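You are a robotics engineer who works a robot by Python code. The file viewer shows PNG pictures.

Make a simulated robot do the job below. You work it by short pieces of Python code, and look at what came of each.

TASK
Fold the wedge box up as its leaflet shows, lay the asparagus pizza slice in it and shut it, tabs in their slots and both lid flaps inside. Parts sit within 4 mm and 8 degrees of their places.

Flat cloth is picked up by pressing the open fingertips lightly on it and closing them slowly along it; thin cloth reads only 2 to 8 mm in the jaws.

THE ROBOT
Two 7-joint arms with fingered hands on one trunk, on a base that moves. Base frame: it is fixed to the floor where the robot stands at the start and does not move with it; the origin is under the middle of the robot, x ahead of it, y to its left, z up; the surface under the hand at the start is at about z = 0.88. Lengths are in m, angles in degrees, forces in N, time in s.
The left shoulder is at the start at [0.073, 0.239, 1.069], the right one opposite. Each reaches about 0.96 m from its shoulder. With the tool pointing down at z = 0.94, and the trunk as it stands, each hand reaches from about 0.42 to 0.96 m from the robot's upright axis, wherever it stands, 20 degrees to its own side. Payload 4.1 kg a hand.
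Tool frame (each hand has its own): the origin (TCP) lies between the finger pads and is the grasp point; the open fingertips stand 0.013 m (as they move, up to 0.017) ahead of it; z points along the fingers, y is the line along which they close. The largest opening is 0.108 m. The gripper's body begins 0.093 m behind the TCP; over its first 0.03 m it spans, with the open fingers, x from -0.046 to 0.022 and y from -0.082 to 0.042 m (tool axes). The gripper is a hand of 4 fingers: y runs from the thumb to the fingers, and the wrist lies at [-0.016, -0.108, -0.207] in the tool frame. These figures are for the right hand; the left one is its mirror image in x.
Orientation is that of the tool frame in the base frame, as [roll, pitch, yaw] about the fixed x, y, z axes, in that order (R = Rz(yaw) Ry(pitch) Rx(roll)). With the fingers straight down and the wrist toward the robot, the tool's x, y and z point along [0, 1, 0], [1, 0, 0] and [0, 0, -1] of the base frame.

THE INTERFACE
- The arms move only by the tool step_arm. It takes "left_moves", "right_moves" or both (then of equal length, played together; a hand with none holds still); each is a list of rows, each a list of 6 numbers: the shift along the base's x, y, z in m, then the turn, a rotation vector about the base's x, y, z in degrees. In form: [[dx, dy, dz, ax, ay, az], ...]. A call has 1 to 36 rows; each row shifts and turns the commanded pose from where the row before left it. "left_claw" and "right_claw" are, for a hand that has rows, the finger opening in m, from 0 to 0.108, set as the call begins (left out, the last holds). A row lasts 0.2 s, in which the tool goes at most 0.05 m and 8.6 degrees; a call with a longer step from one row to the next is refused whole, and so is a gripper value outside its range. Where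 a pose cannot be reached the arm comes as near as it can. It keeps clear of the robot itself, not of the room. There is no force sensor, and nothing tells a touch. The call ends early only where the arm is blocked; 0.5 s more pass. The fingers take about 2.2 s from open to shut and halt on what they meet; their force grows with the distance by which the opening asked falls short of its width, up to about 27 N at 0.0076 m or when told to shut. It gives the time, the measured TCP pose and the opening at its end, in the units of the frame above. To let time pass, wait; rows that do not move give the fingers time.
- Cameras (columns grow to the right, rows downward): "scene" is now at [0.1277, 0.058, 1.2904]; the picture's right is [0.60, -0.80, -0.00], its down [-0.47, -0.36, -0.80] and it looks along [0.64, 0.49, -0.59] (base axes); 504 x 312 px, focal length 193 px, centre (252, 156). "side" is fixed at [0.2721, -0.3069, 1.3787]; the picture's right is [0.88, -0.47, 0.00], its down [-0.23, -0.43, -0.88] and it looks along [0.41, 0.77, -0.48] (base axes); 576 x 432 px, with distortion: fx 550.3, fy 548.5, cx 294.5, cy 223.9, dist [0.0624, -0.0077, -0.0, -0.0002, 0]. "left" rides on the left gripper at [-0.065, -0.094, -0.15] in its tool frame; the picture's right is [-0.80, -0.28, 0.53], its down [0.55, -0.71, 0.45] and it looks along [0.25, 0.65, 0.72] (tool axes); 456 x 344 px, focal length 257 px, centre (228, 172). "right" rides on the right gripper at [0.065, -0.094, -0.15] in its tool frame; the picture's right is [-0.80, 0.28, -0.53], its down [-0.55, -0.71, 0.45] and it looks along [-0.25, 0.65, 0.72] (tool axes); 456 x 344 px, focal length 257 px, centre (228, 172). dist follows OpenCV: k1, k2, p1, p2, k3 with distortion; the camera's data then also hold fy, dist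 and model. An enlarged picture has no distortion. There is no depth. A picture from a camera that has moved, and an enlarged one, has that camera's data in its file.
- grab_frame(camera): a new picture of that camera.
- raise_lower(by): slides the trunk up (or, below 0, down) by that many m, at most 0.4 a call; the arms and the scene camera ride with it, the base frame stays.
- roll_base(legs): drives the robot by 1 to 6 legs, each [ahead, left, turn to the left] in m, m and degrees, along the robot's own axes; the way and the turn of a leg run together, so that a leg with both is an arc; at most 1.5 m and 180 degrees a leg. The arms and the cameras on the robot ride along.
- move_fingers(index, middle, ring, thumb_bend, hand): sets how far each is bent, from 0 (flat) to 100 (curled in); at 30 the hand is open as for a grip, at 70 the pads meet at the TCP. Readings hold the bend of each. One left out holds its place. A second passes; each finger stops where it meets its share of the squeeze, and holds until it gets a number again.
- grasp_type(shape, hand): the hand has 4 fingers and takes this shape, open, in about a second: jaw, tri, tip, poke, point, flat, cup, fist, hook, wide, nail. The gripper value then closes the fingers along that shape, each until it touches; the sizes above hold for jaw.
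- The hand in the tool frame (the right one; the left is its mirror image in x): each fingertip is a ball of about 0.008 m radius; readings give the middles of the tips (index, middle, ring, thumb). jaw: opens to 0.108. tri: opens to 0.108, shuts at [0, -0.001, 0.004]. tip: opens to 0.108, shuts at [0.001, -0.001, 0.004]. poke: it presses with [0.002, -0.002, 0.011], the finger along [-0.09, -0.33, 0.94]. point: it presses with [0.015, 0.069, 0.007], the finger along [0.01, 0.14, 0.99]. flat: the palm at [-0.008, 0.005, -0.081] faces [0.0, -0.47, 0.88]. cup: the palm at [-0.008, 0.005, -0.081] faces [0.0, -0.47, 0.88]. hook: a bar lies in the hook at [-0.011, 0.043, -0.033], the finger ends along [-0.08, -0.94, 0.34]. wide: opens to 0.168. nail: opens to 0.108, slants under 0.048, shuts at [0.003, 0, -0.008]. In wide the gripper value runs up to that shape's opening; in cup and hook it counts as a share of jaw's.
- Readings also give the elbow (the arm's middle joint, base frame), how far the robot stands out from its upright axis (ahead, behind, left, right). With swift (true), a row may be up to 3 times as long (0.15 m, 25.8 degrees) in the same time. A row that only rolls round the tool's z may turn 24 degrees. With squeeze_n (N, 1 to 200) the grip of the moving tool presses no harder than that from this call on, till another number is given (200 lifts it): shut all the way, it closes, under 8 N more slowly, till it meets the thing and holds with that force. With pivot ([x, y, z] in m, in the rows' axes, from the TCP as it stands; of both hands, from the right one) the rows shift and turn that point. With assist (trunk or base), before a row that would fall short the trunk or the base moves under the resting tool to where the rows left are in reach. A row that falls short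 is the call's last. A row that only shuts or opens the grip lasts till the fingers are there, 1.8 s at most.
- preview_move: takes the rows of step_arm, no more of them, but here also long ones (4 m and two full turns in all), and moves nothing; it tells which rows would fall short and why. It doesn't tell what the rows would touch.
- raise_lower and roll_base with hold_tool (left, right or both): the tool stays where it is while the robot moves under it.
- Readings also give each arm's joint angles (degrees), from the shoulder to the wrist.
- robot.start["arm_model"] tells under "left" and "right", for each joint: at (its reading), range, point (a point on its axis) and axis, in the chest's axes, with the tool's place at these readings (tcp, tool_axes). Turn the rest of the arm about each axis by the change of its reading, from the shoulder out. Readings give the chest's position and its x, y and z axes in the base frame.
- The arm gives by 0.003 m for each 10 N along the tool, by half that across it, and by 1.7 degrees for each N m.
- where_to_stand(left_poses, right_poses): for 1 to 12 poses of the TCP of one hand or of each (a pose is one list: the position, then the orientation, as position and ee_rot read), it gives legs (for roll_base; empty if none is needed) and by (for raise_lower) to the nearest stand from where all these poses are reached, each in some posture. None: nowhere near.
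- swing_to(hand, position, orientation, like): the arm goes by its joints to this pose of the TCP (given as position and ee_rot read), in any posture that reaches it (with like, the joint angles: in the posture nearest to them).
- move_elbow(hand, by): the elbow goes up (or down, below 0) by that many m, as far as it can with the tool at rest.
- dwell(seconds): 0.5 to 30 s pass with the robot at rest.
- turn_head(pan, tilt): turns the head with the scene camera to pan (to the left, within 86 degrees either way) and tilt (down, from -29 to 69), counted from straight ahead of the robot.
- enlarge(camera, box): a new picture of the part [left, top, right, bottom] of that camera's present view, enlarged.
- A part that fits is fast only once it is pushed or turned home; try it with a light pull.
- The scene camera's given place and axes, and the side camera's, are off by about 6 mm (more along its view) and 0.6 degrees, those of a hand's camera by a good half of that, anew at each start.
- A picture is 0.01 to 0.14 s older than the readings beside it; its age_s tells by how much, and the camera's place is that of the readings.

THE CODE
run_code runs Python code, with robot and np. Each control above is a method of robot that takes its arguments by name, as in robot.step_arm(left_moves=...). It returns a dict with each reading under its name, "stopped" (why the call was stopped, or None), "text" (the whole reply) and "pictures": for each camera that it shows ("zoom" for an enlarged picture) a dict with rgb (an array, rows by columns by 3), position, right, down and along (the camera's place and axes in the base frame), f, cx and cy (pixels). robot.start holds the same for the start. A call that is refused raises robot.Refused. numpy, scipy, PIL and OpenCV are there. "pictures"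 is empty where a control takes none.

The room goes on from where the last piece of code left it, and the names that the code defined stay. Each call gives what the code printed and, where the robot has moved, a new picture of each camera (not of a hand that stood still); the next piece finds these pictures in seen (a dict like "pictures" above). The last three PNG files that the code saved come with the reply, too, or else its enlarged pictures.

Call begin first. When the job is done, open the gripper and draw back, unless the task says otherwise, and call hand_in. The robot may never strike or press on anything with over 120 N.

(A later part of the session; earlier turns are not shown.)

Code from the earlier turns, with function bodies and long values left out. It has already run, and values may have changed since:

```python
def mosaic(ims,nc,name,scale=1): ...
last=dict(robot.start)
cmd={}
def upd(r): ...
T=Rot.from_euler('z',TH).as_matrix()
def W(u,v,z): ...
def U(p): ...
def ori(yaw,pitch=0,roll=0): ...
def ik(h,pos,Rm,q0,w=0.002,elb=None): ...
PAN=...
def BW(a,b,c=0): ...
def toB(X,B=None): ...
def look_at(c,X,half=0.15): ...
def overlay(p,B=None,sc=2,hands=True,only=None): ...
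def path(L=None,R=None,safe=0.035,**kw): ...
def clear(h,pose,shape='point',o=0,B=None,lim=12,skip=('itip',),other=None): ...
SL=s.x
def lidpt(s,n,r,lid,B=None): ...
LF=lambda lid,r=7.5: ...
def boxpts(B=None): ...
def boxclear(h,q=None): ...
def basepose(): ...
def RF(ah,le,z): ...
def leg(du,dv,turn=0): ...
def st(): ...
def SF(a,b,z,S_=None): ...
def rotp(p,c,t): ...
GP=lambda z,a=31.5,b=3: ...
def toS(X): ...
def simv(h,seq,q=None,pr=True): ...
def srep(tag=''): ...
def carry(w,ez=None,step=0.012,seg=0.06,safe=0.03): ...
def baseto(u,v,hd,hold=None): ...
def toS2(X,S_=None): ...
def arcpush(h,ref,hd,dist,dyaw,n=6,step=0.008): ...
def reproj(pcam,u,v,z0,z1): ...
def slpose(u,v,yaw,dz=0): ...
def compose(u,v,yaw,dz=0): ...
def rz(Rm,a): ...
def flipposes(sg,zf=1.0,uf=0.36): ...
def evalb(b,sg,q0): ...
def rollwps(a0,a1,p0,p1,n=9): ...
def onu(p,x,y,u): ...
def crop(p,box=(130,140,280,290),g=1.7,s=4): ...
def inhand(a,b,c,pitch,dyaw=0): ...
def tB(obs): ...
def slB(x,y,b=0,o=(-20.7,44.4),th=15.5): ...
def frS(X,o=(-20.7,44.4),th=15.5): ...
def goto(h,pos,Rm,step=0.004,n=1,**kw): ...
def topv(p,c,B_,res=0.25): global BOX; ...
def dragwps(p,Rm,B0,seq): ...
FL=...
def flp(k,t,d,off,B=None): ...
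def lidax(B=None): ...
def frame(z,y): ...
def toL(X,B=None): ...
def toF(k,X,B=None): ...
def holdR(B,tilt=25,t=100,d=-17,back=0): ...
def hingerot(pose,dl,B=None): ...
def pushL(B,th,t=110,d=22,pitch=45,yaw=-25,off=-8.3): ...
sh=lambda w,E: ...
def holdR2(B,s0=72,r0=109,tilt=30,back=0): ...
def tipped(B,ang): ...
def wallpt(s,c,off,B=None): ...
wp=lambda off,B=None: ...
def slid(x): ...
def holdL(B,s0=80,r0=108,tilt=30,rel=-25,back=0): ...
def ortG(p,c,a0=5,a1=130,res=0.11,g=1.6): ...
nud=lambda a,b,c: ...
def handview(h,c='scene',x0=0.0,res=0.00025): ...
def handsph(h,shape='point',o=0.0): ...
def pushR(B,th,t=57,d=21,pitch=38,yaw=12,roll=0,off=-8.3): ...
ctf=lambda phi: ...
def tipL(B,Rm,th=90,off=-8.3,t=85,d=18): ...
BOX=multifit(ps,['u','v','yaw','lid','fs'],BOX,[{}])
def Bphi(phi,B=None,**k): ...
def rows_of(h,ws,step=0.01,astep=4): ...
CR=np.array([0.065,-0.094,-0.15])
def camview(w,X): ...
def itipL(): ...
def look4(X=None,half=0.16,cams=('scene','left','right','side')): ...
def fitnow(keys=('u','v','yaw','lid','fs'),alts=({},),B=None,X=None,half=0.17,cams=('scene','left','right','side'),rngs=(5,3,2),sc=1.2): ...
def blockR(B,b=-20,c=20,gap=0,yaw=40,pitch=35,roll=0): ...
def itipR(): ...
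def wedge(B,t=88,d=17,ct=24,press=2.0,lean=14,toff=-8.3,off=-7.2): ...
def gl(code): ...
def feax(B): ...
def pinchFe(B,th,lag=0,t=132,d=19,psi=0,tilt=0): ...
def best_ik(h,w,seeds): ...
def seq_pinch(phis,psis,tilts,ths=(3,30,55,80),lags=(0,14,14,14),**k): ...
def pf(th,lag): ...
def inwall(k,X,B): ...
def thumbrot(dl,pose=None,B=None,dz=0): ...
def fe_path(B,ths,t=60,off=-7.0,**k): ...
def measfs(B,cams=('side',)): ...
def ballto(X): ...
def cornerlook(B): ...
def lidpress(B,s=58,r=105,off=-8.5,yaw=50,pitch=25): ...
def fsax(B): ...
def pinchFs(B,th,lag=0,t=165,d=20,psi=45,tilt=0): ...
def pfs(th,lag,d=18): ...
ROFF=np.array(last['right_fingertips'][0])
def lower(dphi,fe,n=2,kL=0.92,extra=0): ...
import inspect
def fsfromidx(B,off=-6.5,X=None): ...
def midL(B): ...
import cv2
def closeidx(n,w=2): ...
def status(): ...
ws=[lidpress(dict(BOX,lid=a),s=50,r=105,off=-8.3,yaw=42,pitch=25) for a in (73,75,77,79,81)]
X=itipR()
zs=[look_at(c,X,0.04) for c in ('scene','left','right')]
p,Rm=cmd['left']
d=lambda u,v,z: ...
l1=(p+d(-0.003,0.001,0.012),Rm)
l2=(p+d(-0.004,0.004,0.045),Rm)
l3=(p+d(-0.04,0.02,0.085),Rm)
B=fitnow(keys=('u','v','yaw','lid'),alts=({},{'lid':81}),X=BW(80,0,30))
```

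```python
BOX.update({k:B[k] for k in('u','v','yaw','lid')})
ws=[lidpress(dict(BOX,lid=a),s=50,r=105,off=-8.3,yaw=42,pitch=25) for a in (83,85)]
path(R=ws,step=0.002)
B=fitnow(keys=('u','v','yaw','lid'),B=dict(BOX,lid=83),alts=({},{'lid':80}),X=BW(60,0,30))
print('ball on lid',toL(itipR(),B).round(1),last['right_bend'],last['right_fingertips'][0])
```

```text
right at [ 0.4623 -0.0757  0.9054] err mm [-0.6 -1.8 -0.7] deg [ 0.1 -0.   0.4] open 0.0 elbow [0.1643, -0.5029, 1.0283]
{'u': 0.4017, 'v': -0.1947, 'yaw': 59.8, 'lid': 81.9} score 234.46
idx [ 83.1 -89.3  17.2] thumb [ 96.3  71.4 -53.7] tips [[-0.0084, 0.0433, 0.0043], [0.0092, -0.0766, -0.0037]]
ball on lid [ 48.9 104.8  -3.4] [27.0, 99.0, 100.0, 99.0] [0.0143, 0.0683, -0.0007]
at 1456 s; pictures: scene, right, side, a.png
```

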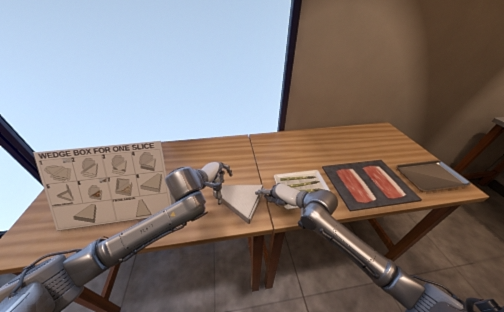

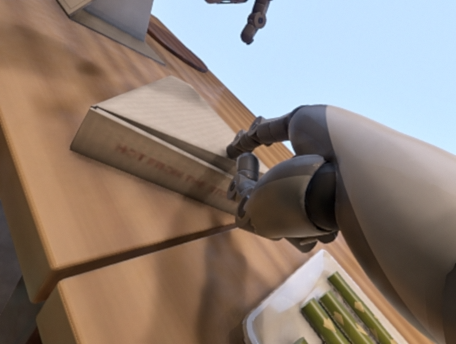

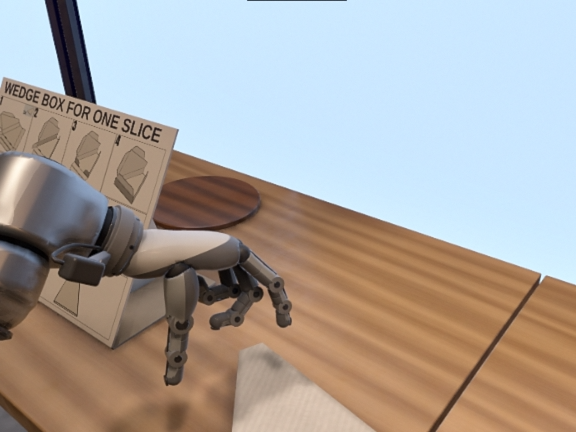

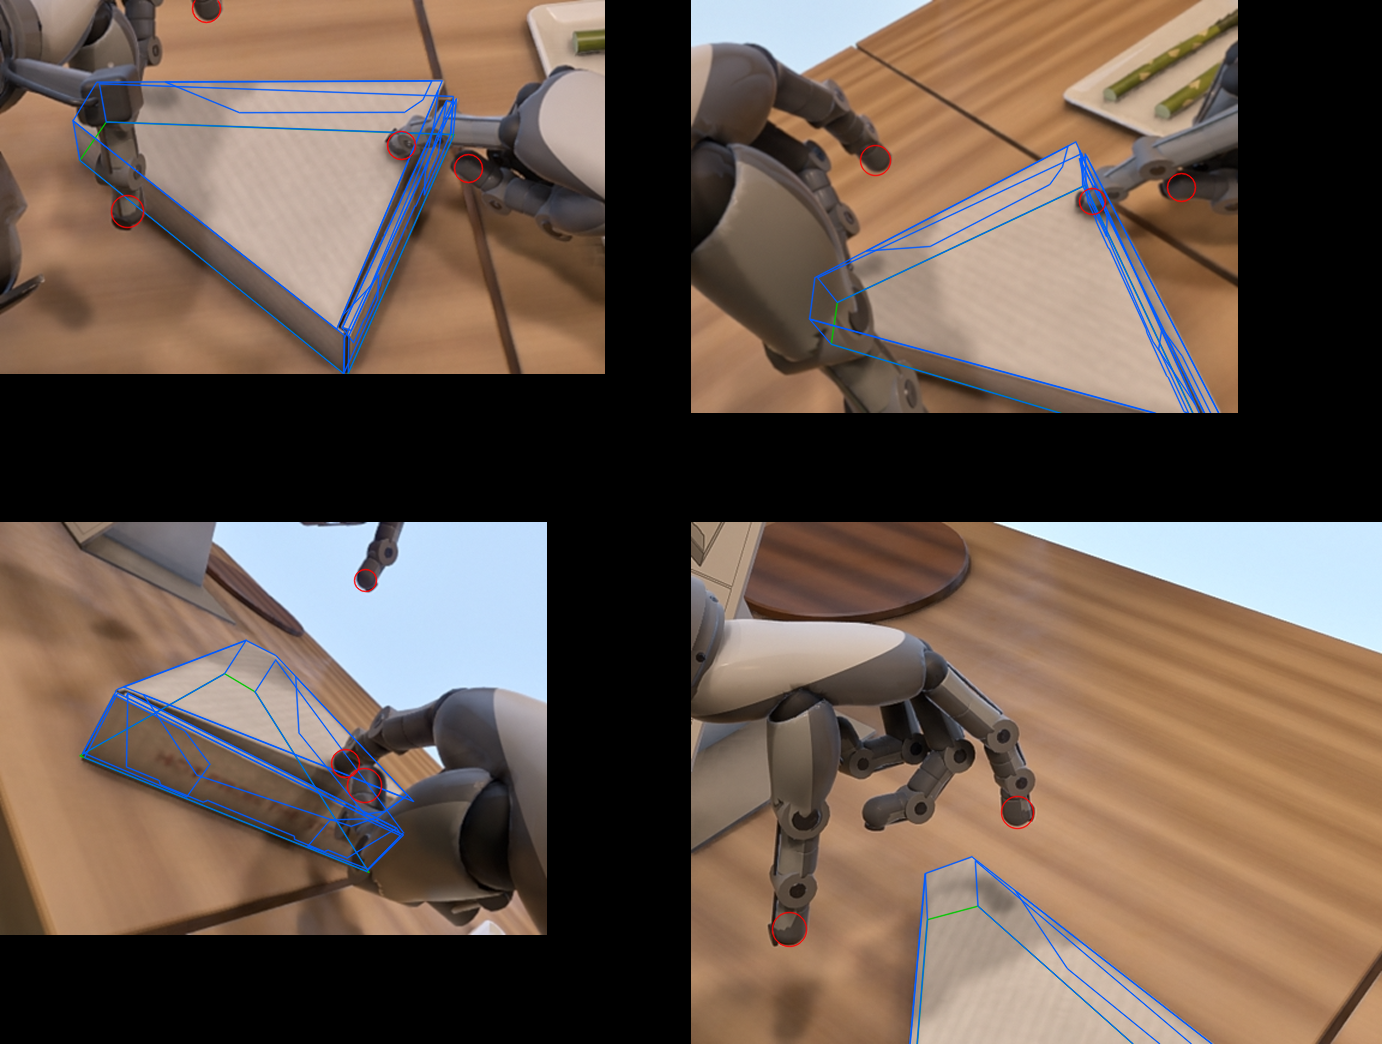

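```python
BOX.update({k:B[k] for k in('u','v','yaw','lid')})
X=itipR(); z0=[look_at(c,X,0.05) for c in ('left','right')]
path(R=[lidpress(dict(BOX,lid=85),s=50,r=105,off=-22,yaw=42,pitch=25)],step=0.003)
B=fitnow(keys=('u','v','yaw','lid'),alts=({},{'lid':79}),X=BW(60,0,30))
print('ball on lid',toL(itipR(),B).round(1),last['right_bend'],last['right_fingertips'][0])
z1=[look_at(c,X,0.05) for c in ('left','right')]
mosaic([overlay(p,BOX,sc=1.0) for p in z0]+[overlay(p,B,sc=1.0) for p in z1],2,'b.png')
```

```text
right at [ 0.4628 -0.0761  0.9201] err mm [ 0.5 -2.3  0.3] deg [ 0.1 -0.   0.3] open 0.1037 elbow [0.1632, -0.5022, 1.0298]
{'u': 0.4015, 'v': -0.1943, 'yaw': 59.6, 'lid': 81.7} score 219.62
idx [ 84.  -90.1  17.1] thumb [ 95.4  72.4 -53.2] tips [[-0.0084, 0.0433, 0.0043], [0.0092, -0.0766, -0.0037]]
ball on lid [ 48.  107.9 -16.2] [28.0, 99.0, 100.0, 99.0] [0.014, 0.0671, 0.0003]
at 1458 s; pictures: scene, right, side, a.png, b.png
```

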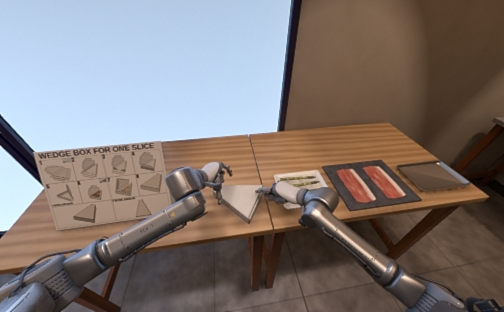

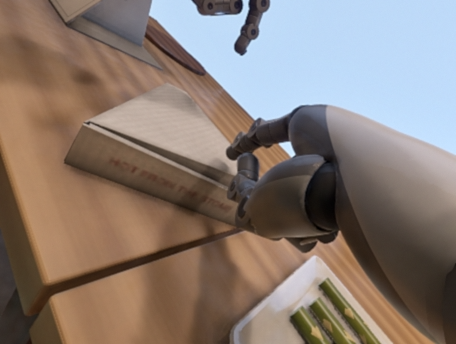

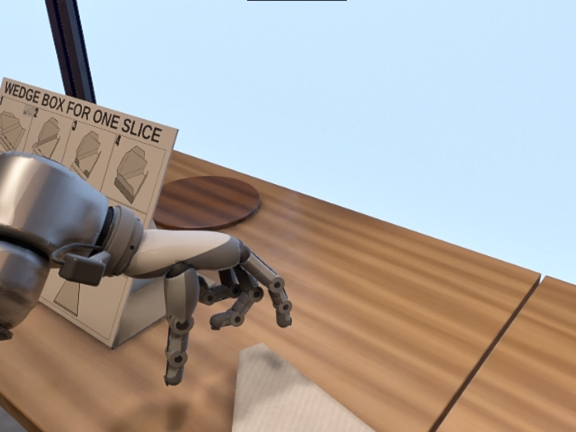

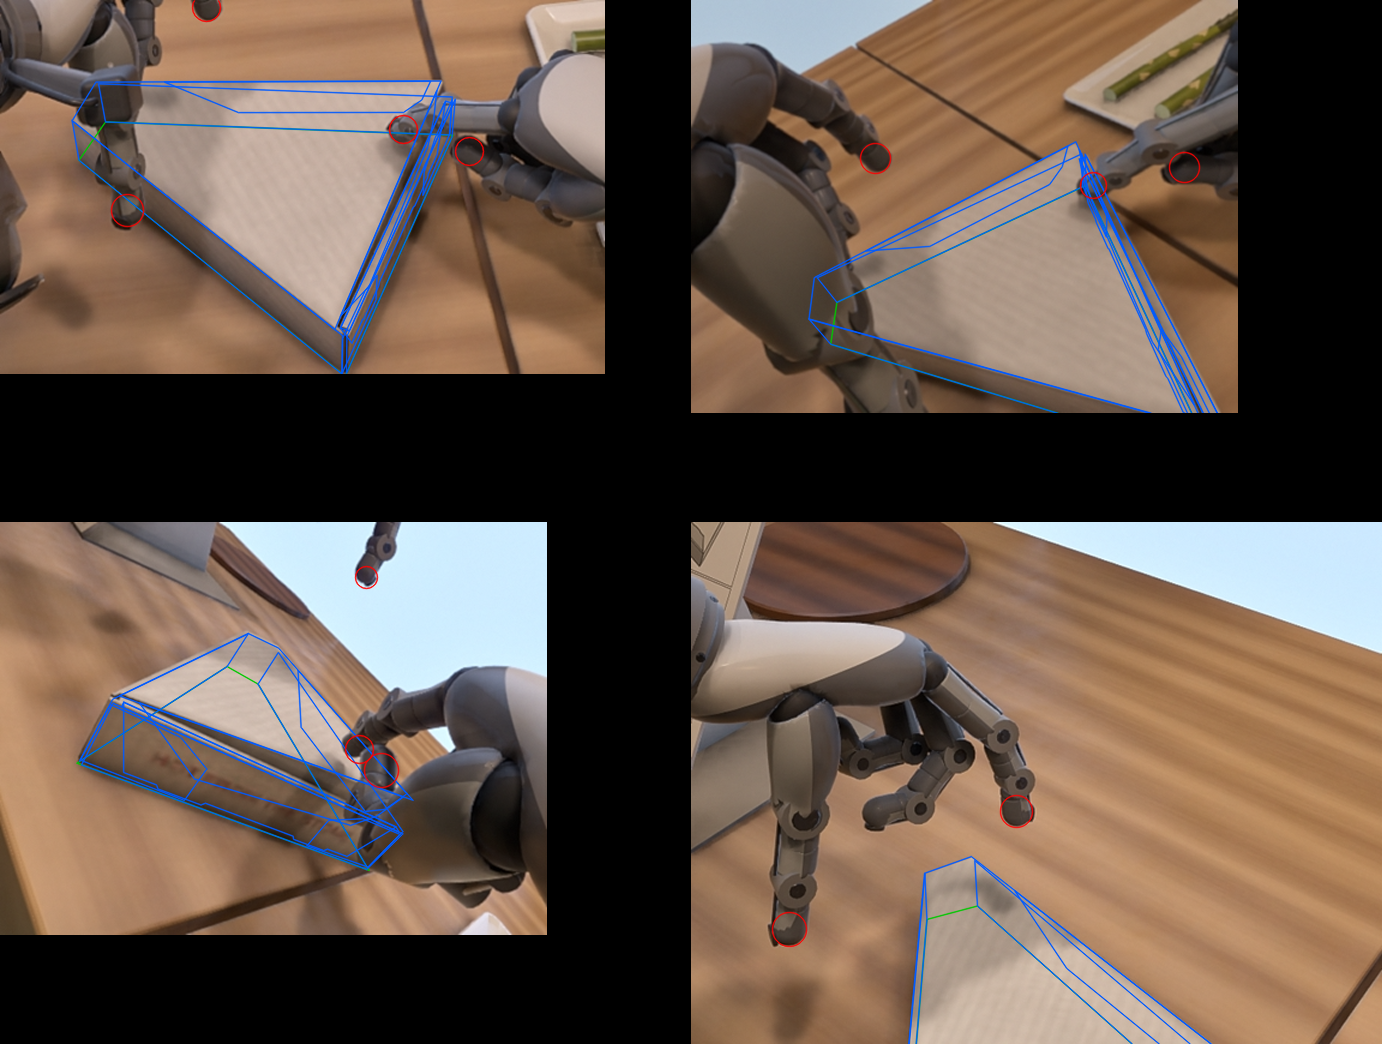

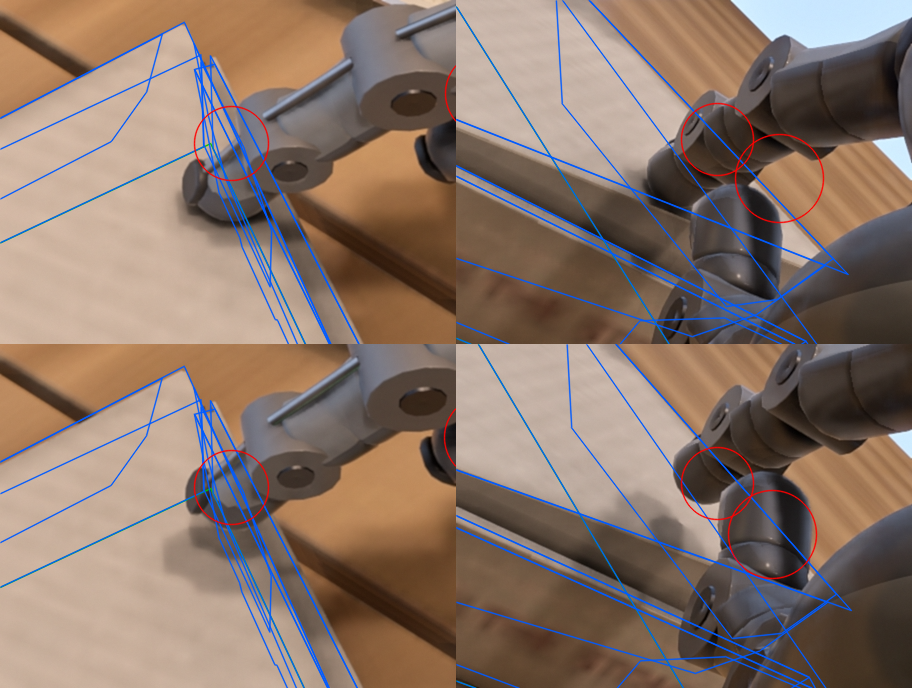

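```python
BOX.update({k:B[k] for k in('u','v','yaw','lid')})
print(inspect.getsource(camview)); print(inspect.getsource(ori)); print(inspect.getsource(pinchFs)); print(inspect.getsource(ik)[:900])
for a in [(0,-87.3),(203.7,-16),(0,87.3),(203.7,16)]: print(a,U(BW(*a,36)).round(3))
```

```text
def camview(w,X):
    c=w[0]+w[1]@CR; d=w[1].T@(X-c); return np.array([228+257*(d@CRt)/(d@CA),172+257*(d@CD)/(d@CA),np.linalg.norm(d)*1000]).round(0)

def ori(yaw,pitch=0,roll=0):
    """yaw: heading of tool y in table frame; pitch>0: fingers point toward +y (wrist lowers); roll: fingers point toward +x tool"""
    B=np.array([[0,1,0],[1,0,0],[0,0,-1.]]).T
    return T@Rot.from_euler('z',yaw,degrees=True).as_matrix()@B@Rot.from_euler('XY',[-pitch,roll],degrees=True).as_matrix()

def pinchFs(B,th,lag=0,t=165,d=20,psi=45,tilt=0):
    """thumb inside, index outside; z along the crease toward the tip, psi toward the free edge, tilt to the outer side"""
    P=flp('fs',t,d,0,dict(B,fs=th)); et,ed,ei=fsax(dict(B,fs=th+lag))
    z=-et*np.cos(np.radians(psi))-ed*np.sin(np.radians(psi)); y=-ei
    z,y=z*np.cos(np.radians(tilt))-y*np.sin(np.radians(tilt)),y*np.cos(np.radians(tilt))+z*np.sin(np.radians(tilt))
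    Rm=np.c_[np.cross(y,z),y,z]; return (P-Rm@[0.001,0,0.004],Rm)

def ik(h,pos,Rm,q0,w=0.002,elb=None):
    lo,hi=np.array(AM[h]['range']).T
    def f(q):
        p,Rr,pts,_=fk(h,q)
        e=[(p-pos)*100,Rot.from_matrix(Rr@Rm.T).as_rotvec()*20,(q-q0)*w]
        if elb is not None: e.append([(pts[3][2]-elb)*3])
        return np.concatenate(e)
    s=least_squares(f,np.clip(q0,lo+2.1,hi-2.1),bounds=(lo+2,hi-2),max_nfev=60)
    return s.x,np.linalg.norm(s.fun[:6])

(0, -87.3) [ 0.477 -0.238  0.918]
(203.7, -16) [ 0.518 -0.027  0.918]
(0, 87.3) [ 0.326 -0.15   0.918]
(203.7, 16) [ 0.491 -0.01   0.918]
at 1458 s; pictures: none, as the robot has not moved
```

```python
nout=(BW(0,0,0)-BW(0,0,0))+T@np.array([0.982,-0.19,0]) if False else (W(0.982,-0.19,0)-W(0,0,0))
Xs=[BW(0,-87,30),BW(100,-52,30),BW(203,-16,30)]
q0=np.array(last['right_joint angles'],float); res=[]
for yaw in (45,60,75,90):
  for pitch in (0,15,30):
    for roll in (-30,-15,0,15):
      Rm=ori(yaw,pitch,roll)
      for u in (0.55,0.59,0.63):
        for v in (-0.22,-0.16,-0.10):
          for z in (1.0,1.04):
            w=(W(u,v,z),Rm); cv=np.array([camview(w,X) for X in Xs])
            if not(((cv[:,0]>20)&(cv[:,0]<215)&(cv[:,1]>20)&(cv[:,1]<325)).all()): continue
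            c=w[0]+Rm@CR; ang=np.degrees(np.arcsin((c-Xs[1])@nout/np.linalg.norm(c-Xs[1])))
            if ang>8: res.append((ang,yaw,pitch,roll,u,v,z,cv))
res.sort(key=lambda r:-r[0]); print(len(res)); good=[]
for r in res[:120]:
    w=(W(*r[4:7]),ori(*r[1:4])); q,e=ik('right',w[0],w[1],q0)
    if e<0.05:
        good.append((r,q)); print(np.round(r[:7],2),r[7][:,:2].tolist(),q.round(0))
    if len(good)>14: break
```

```text
26
[11.98 90.   15.    0.    0.59 -0.22  1.04] [[21.0, 250.0], [109.0, 185.0], [157.0, 150.0]] [ 68.  22. -13.  29.  82. -88. -81.]
[11.89 90.    0.    0.    0.59 -0.22  1.  ] [[51.0, 205.0], [138.0, 139.0], [191.0, 99.0]] [ 68.  20. -24.  31.  76. -84. -77.]
[10.71 90.    0.    0.    0.59 -0.22  1.04] [[49.0, 220.0], [129.0, 157.0], [180.0, 117.0]] [ 67.  22. -23.  40.  76. -88. -70.]
[10.62 60.    0.   15.    0.59 -0.22  1.  ] [[62.0, 303.0], [99.0, 188.0], [122.0, 116.0]] [ 63.  22. -21.  39.  74. -79. -42.]
[ 9.49 60.    0.   15.    0.59 -0.22  1.04] [[70.0, 311.0], [101.0, 206.0], [122.0, 137.0]] [ 63.  24. -21.  46.  74. -82. -36.]
at 1458 s; pictures: none, as the robot has not moved
```

```python
p,Rm=cmd['right']
v1=(p+np.array([0,0,0.07]),Rm); v2=(W(0.50,-0.24,1.02),ori(52,10,8)); v3=(W(0.59,-0.22,1.01),ori(60,0,15))
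simv('right',[(None,w,None) for w in (v1,v2,v3)])
for w in (v1,v2,v3): print(clear('right',w,'point',0,BOX,lim=40,other=('left',cmd['left'],'jaw',0.108)))
path(R=[v1,v2,v3],step=0.02,astep=5)
zs=[look_at('right',BW(90,-55,30),0.13),look_at('right',BW(10,-80,40),0.04),look_at('right',BW(150,-35,35),0.06)]
mosaic([cv2.resize(p['rgb'],None,fx=1.35,fy=1.35,interpolation=cv2.INTER_CUBIC) for p in zs]+[overlay(p,BOX,sc=1.35,hands=False) for p in zs],3,'b.png')
```

```text
[-0.21 -0.09  2.9   1.35] [ 0.4  -0.25  0.99] [  9.  37. -22. 121.  39. -48.   1.] err 0.0 leaf 0.398 box 0.119 elb [-0.02 -0.54  1.04] 
[-0.21 -0.09  2.9   1.35] [ 0.5  -0.24  1.02] [ 37.  39. -26.  95.  71. -64. -12.] err 0.0 leaf 0.368 box 0.149 elb [ 0.14 -0.52  1.13] 
[-0.21 -0.09  2.9   1.35] [ 0.59 -0.22  1.01] [ 63.  25. -31.  42.  82. -76. -39.] err 0.0 leaf 0.341 box 0.183 elb [ 0.25 -0.38  1.23] 
{}
{}
{}
right at [0.6304 0.0231 1.0083] err mm [ 1.2 -2.7 -1.7] deg [ 0.2 -0.   0.2] open 0.0002 elbow [0.3816, -0.2669, 1.2316]
at 1462 s; pictures: scene, right, side, b.png
```

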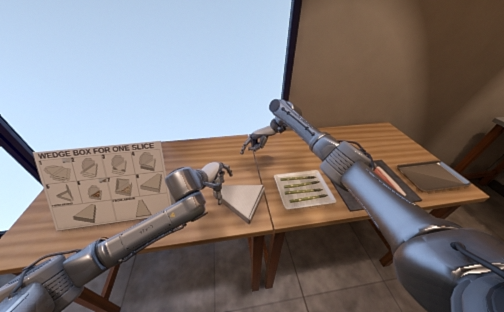

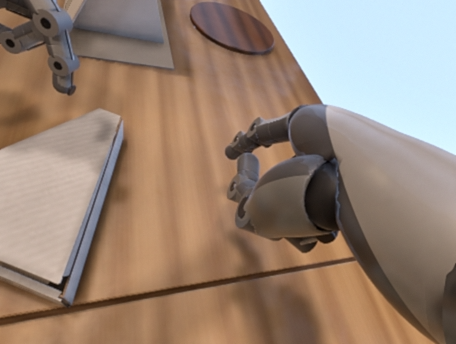

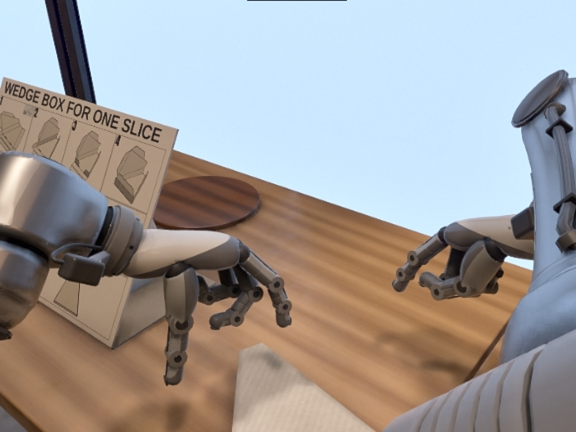

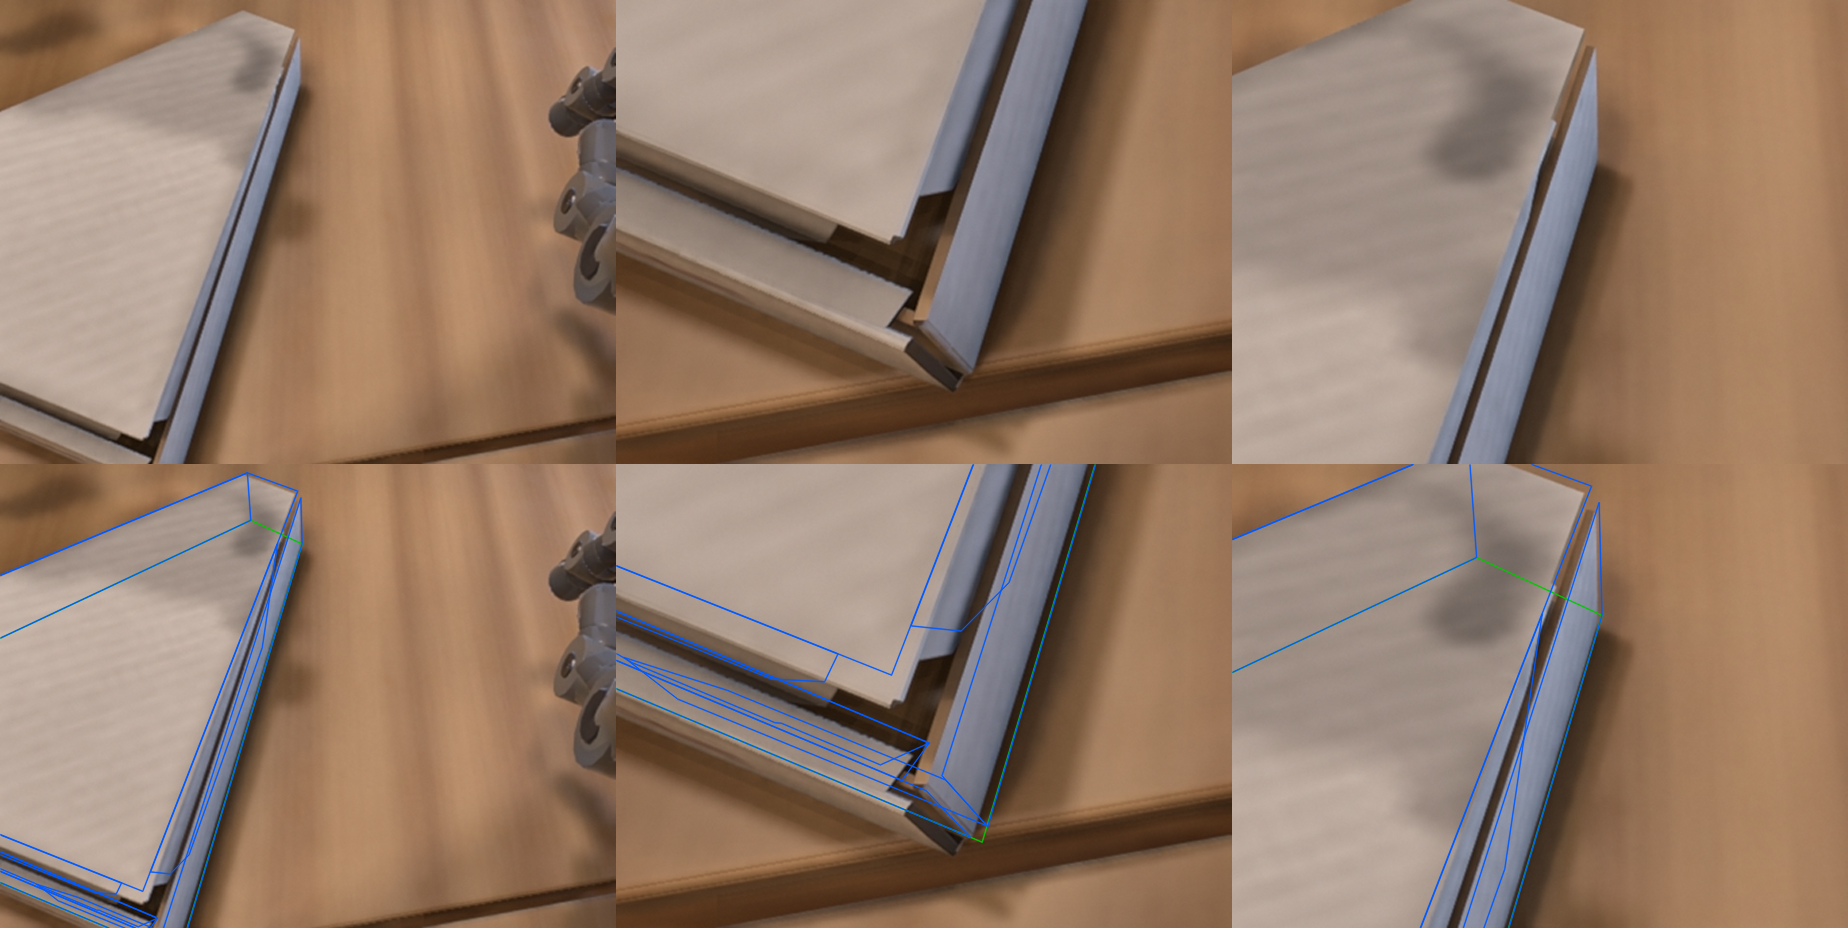

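```python
PK2=dict(s=66,r=102,yaw=42,pitch=25)
a1=lidpress(BOX,off=-70,**PK2); a2=lidpress(BOX,off=-14,**PK2)
path(R=[v2,a1],step=0.02,astep=5); path(R=[a2],step=0.01)
print('ball on lid',toL(itipR(),BOX).round(1))
ws=[lidpress(dict(BOX,lid=a),off=-4,**PK2) for a in (82,84,86)]
for w in ws[-1:]: print(clear('right',w,'point',0,dict(BOX,lid=86),lim=15))
path(R=ws,step=0.002)
B=fitnow(keys=('u','v','yaw','lid'),B=dict(BOX,lid=85,fs=89,fe=88),alts=({},{'lid':82},{'lid':88}),X=BW(60,0,30))
print('ball on lid',toL(itipR(),B).round(1),last['right_bend'],last['right_fingertips'][0])
```

```text
right at [ 0.4606 -0.0571  0.9727] err mm [ 1.2 -2.8 -0.2] deg [0.1 0.2 0.5] open 0.0002 elbow [0.1869, -0.4936, 1.0413]
right at [ 0.4659 -0.0598  0.9155] err mm [ 0.1 -2.3 -1.9] deg [0.2 0.1 0.3] open 0.0002 elbow [0.1796, -0.4952, 1.0342]
ball on lid [ 63.7 102.5 -12.7]
{'lid': ('index', 11)}
right at [ 0.4689 -0.0606  0.9   ] err mm [ 1.1 -2.1  0.1] deg [ 0.2 -0.1  0. ] open 0.1035 elbow [0.1752, -0.4898, 1.0326]
{'u': 0.4029, 'v': -0.195, 'yaw': 60.0, 'lid': 85.0} score 230.66
idx [ 80.4 -94.5  18.9] thumb [ 95.8  72.4 -54.5] tips [[-0.0084, 0.0433, 0.0043], [0.0092, -0.0766, -0.0037]]
ball on lid [ 65.4 102.4  -4.2] [27.0, 99.0, 100.0, 99.0] [0.0147, 0.0691, -0.0006]
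at 1469 s; pictures: scene, right, side, a.png
```

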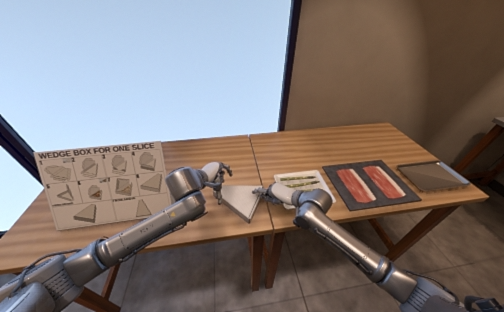

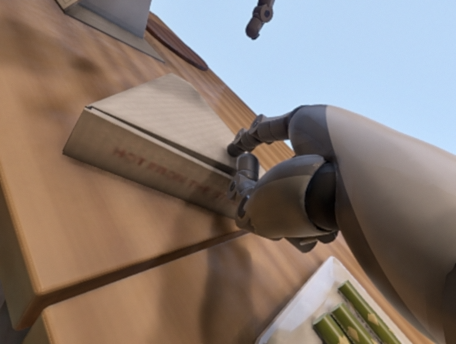

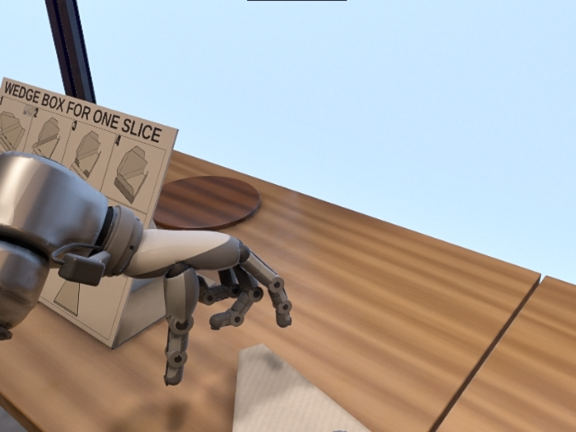

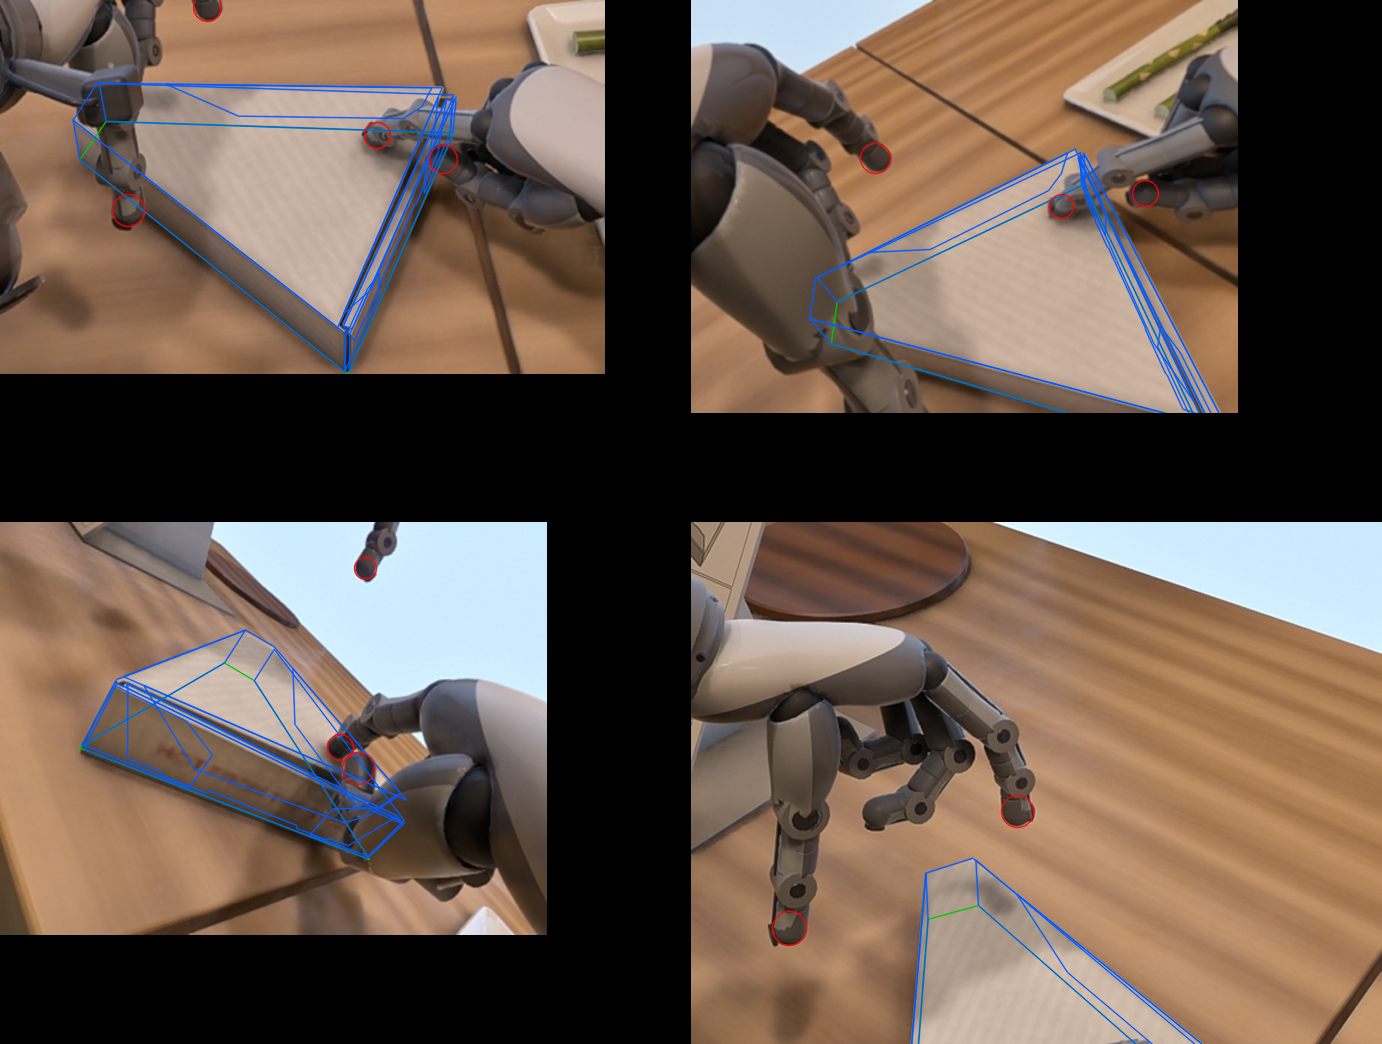

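```python
BOX.update({k:B[k] for k in('u','v','yaw','lid')}); BOX.update(fs=89,fe=88)
ws=[lidpress(dict(BOX,lid=a),off=-4,**PK2) for a in (87.5,89)]
print(clear('right',ws[-1],'point',0,dict(BOX,lid=89),lim=15))
path(R=ws,step=0.0015)
B=fitnow(keys=('u','v','yaw','lid'),B=dict(BOX,lid=87.5),alts=({},{'lid':85}),X=BW(60,0,30))
print('ball on lid',toL(itipR(),B).round(1),last['right_bend'],last['right_fingertips'][0])
```

```text
{'lid': ('index', 11), 'end': ('thumb', 12), 'sp': ('thumb', 12), 'inn': ('thumb', 15)}
right at [ 0.4701 -0.0594  0.8944] err mm [ 0.6 -0.8 -0.1] deg [ 0.2 -0.1  0. ] open 0.1035 elbow [0.1713, -0.4902, 1.0298]
{'u': 0.4022, 'v': -0.1949, 'yaw': 60.0, 'lid': 88.4} score 274.52
idx [ 76.9 -98.   22.7] thumb [ 96.3  72.4 -54. ] tips [[-0.0084, 0.0433, 0.0043], [0.0092, -0.0766, -0.0037]]
ball on lid [ 66.3 102.8  -3.7] [28.0, 99.0, 100.0, 99.0] [0.0149, 0.0676, -0.0002]
at 1471 s; pictures: scene, right, side, a.png
```

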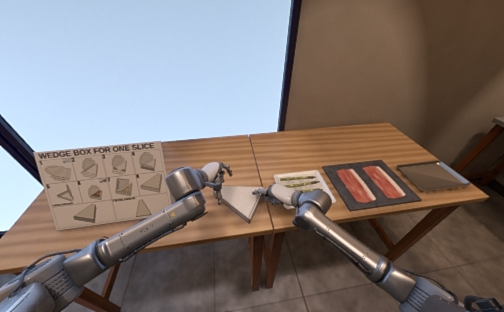

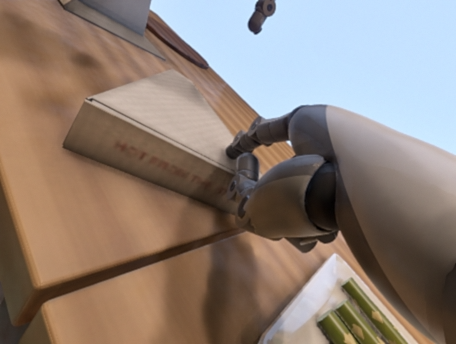

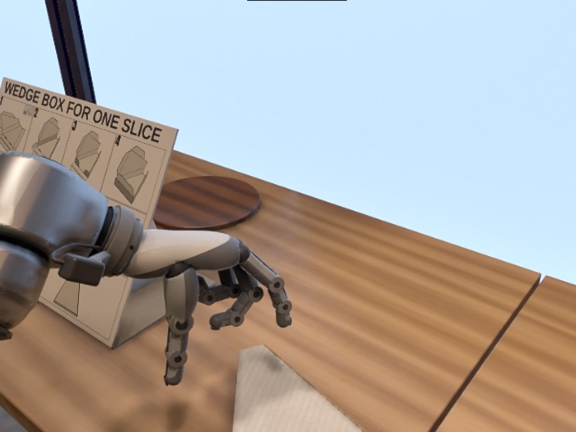

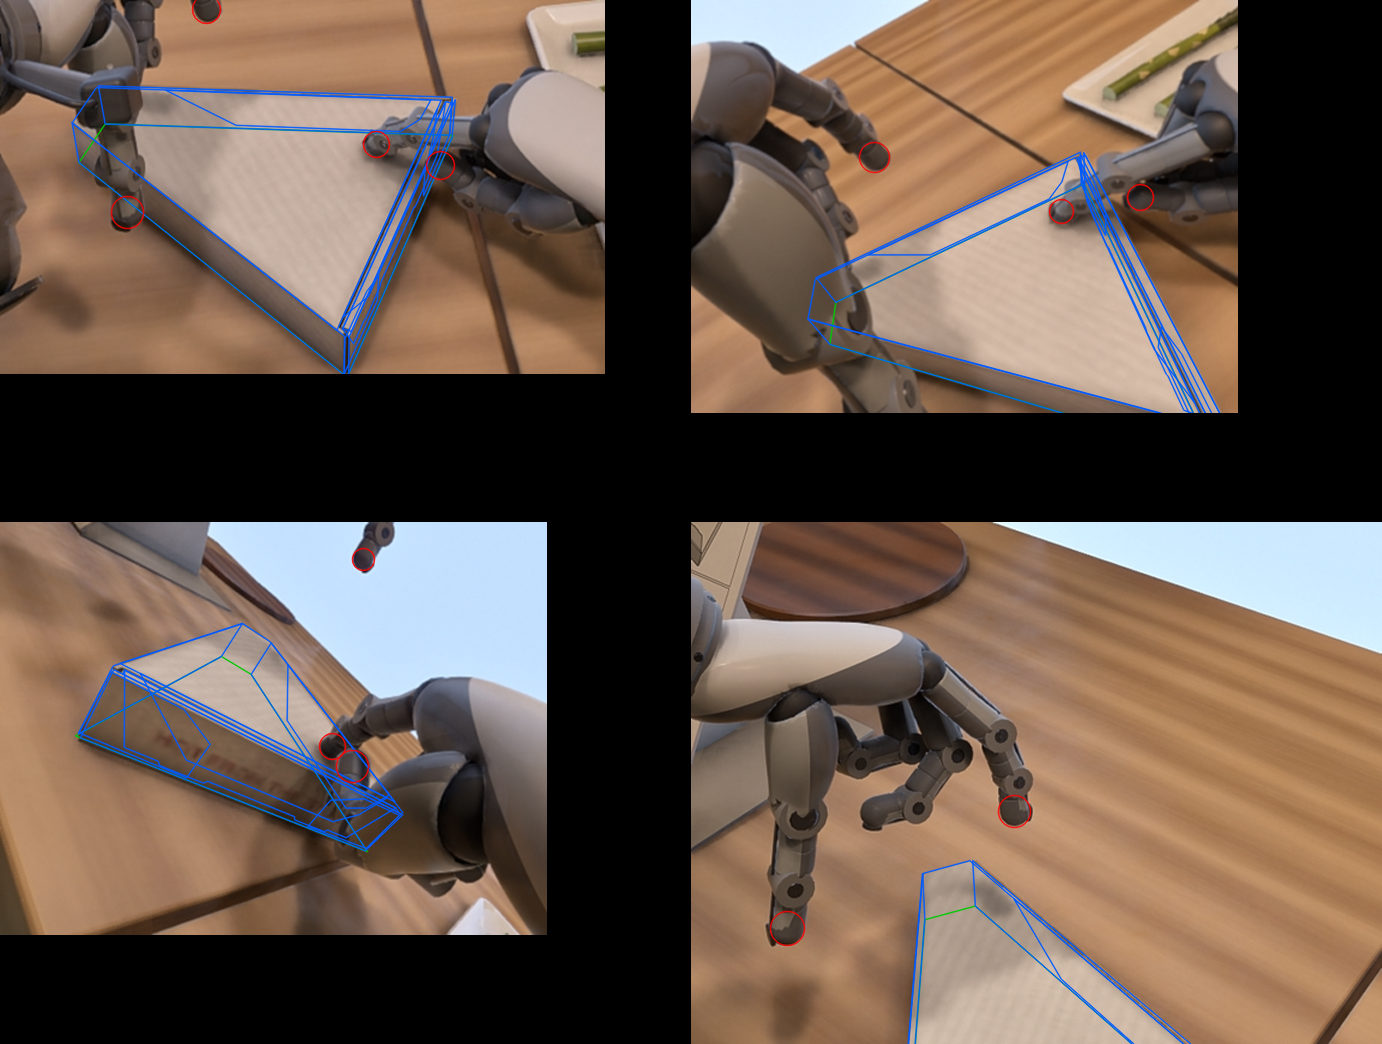

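```python
BOX.update({k:B[k] for k in('u','v','yaw','lid')})
path(R=[lidpress(dict(BOX,lid=89.8),off=-4,**PK2)],step=0.001)
upd(robot.dwell(seconds=1.0)); print(last['right_bend'],last['right_fingertips'][0],toB(itipR()).round(1))
path(R=[lidpress(dict(BOX,lid=89.8),off=-20,**PK2)],step=0.003)
p,Rm=cmd['right']; path(R=[(p+d(-0.03,-0.05,0.02),Rm)],step=0.015)
B=fitnow(keys=('u','v','yaw','lid'),B=dict(BOX,lid=89),alts=({},{'lid':87}),X=BW(60,0,30))
zs=[look_at('right',BW(0,0,30),0.11),look_at('right',BW(3,-75,36),0.03),look_at('right',BW(3,75,36),0.03),look_at('scene',BW(70,0,30),0.13),look_at('scene',BW(3,-75,36),0.04),look_at('left',BW(3,-75,36),0.05)]
mosaic([cv2.resize(p['rgb'],(600,int(600*p['rgb'].shape[0]/p['rgb'].shape[1])),interpolation=cv2.INTER_CUBIC) for p in zs],3,'b.png')
```

```text
right at [ 0.4691 -0.0598  0.8924] err mm [ 0.2 -1.  -0.7] deg [ 0.1 -0.   0. ] open 0.0 elbow [0.1713, -0.4902, 1.0298]
[28.0, 99.0, 100.0, 99.0] [0.0137, 0.0668, 0.0004] [ 27.5 -34.6  38.3]
right at [ 0.4704 -0.0611  0.9085] err mm [ 1.3 -2.2 -0.6] deg [-0.2 -0.  -0.1] open 0.1037 elbow [0.1757, -0.4909, 1.0341]
right at [ 0.4606 -0.1185  0.9287] err mm [-0.2 -1.9 -0.4] deg [-0.2 -0.  -0. ] open 0.1037 elbow [0.1614, -0.549, 1.0601]
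{'u': 0.4016, 'v': -0.1948, 'yaw': 59.7, 'lid': 89.6} score 297.49
idx [ 75.6 -99.1  24. ] thumb [ 96.   72.3 -53.5] tips [[-0.0084, 0.0433, 0.0043], [0.0092, -0.0766, -0.0037]]
at 1476 s; pictures: scene, right, side, a.png, b.png
```

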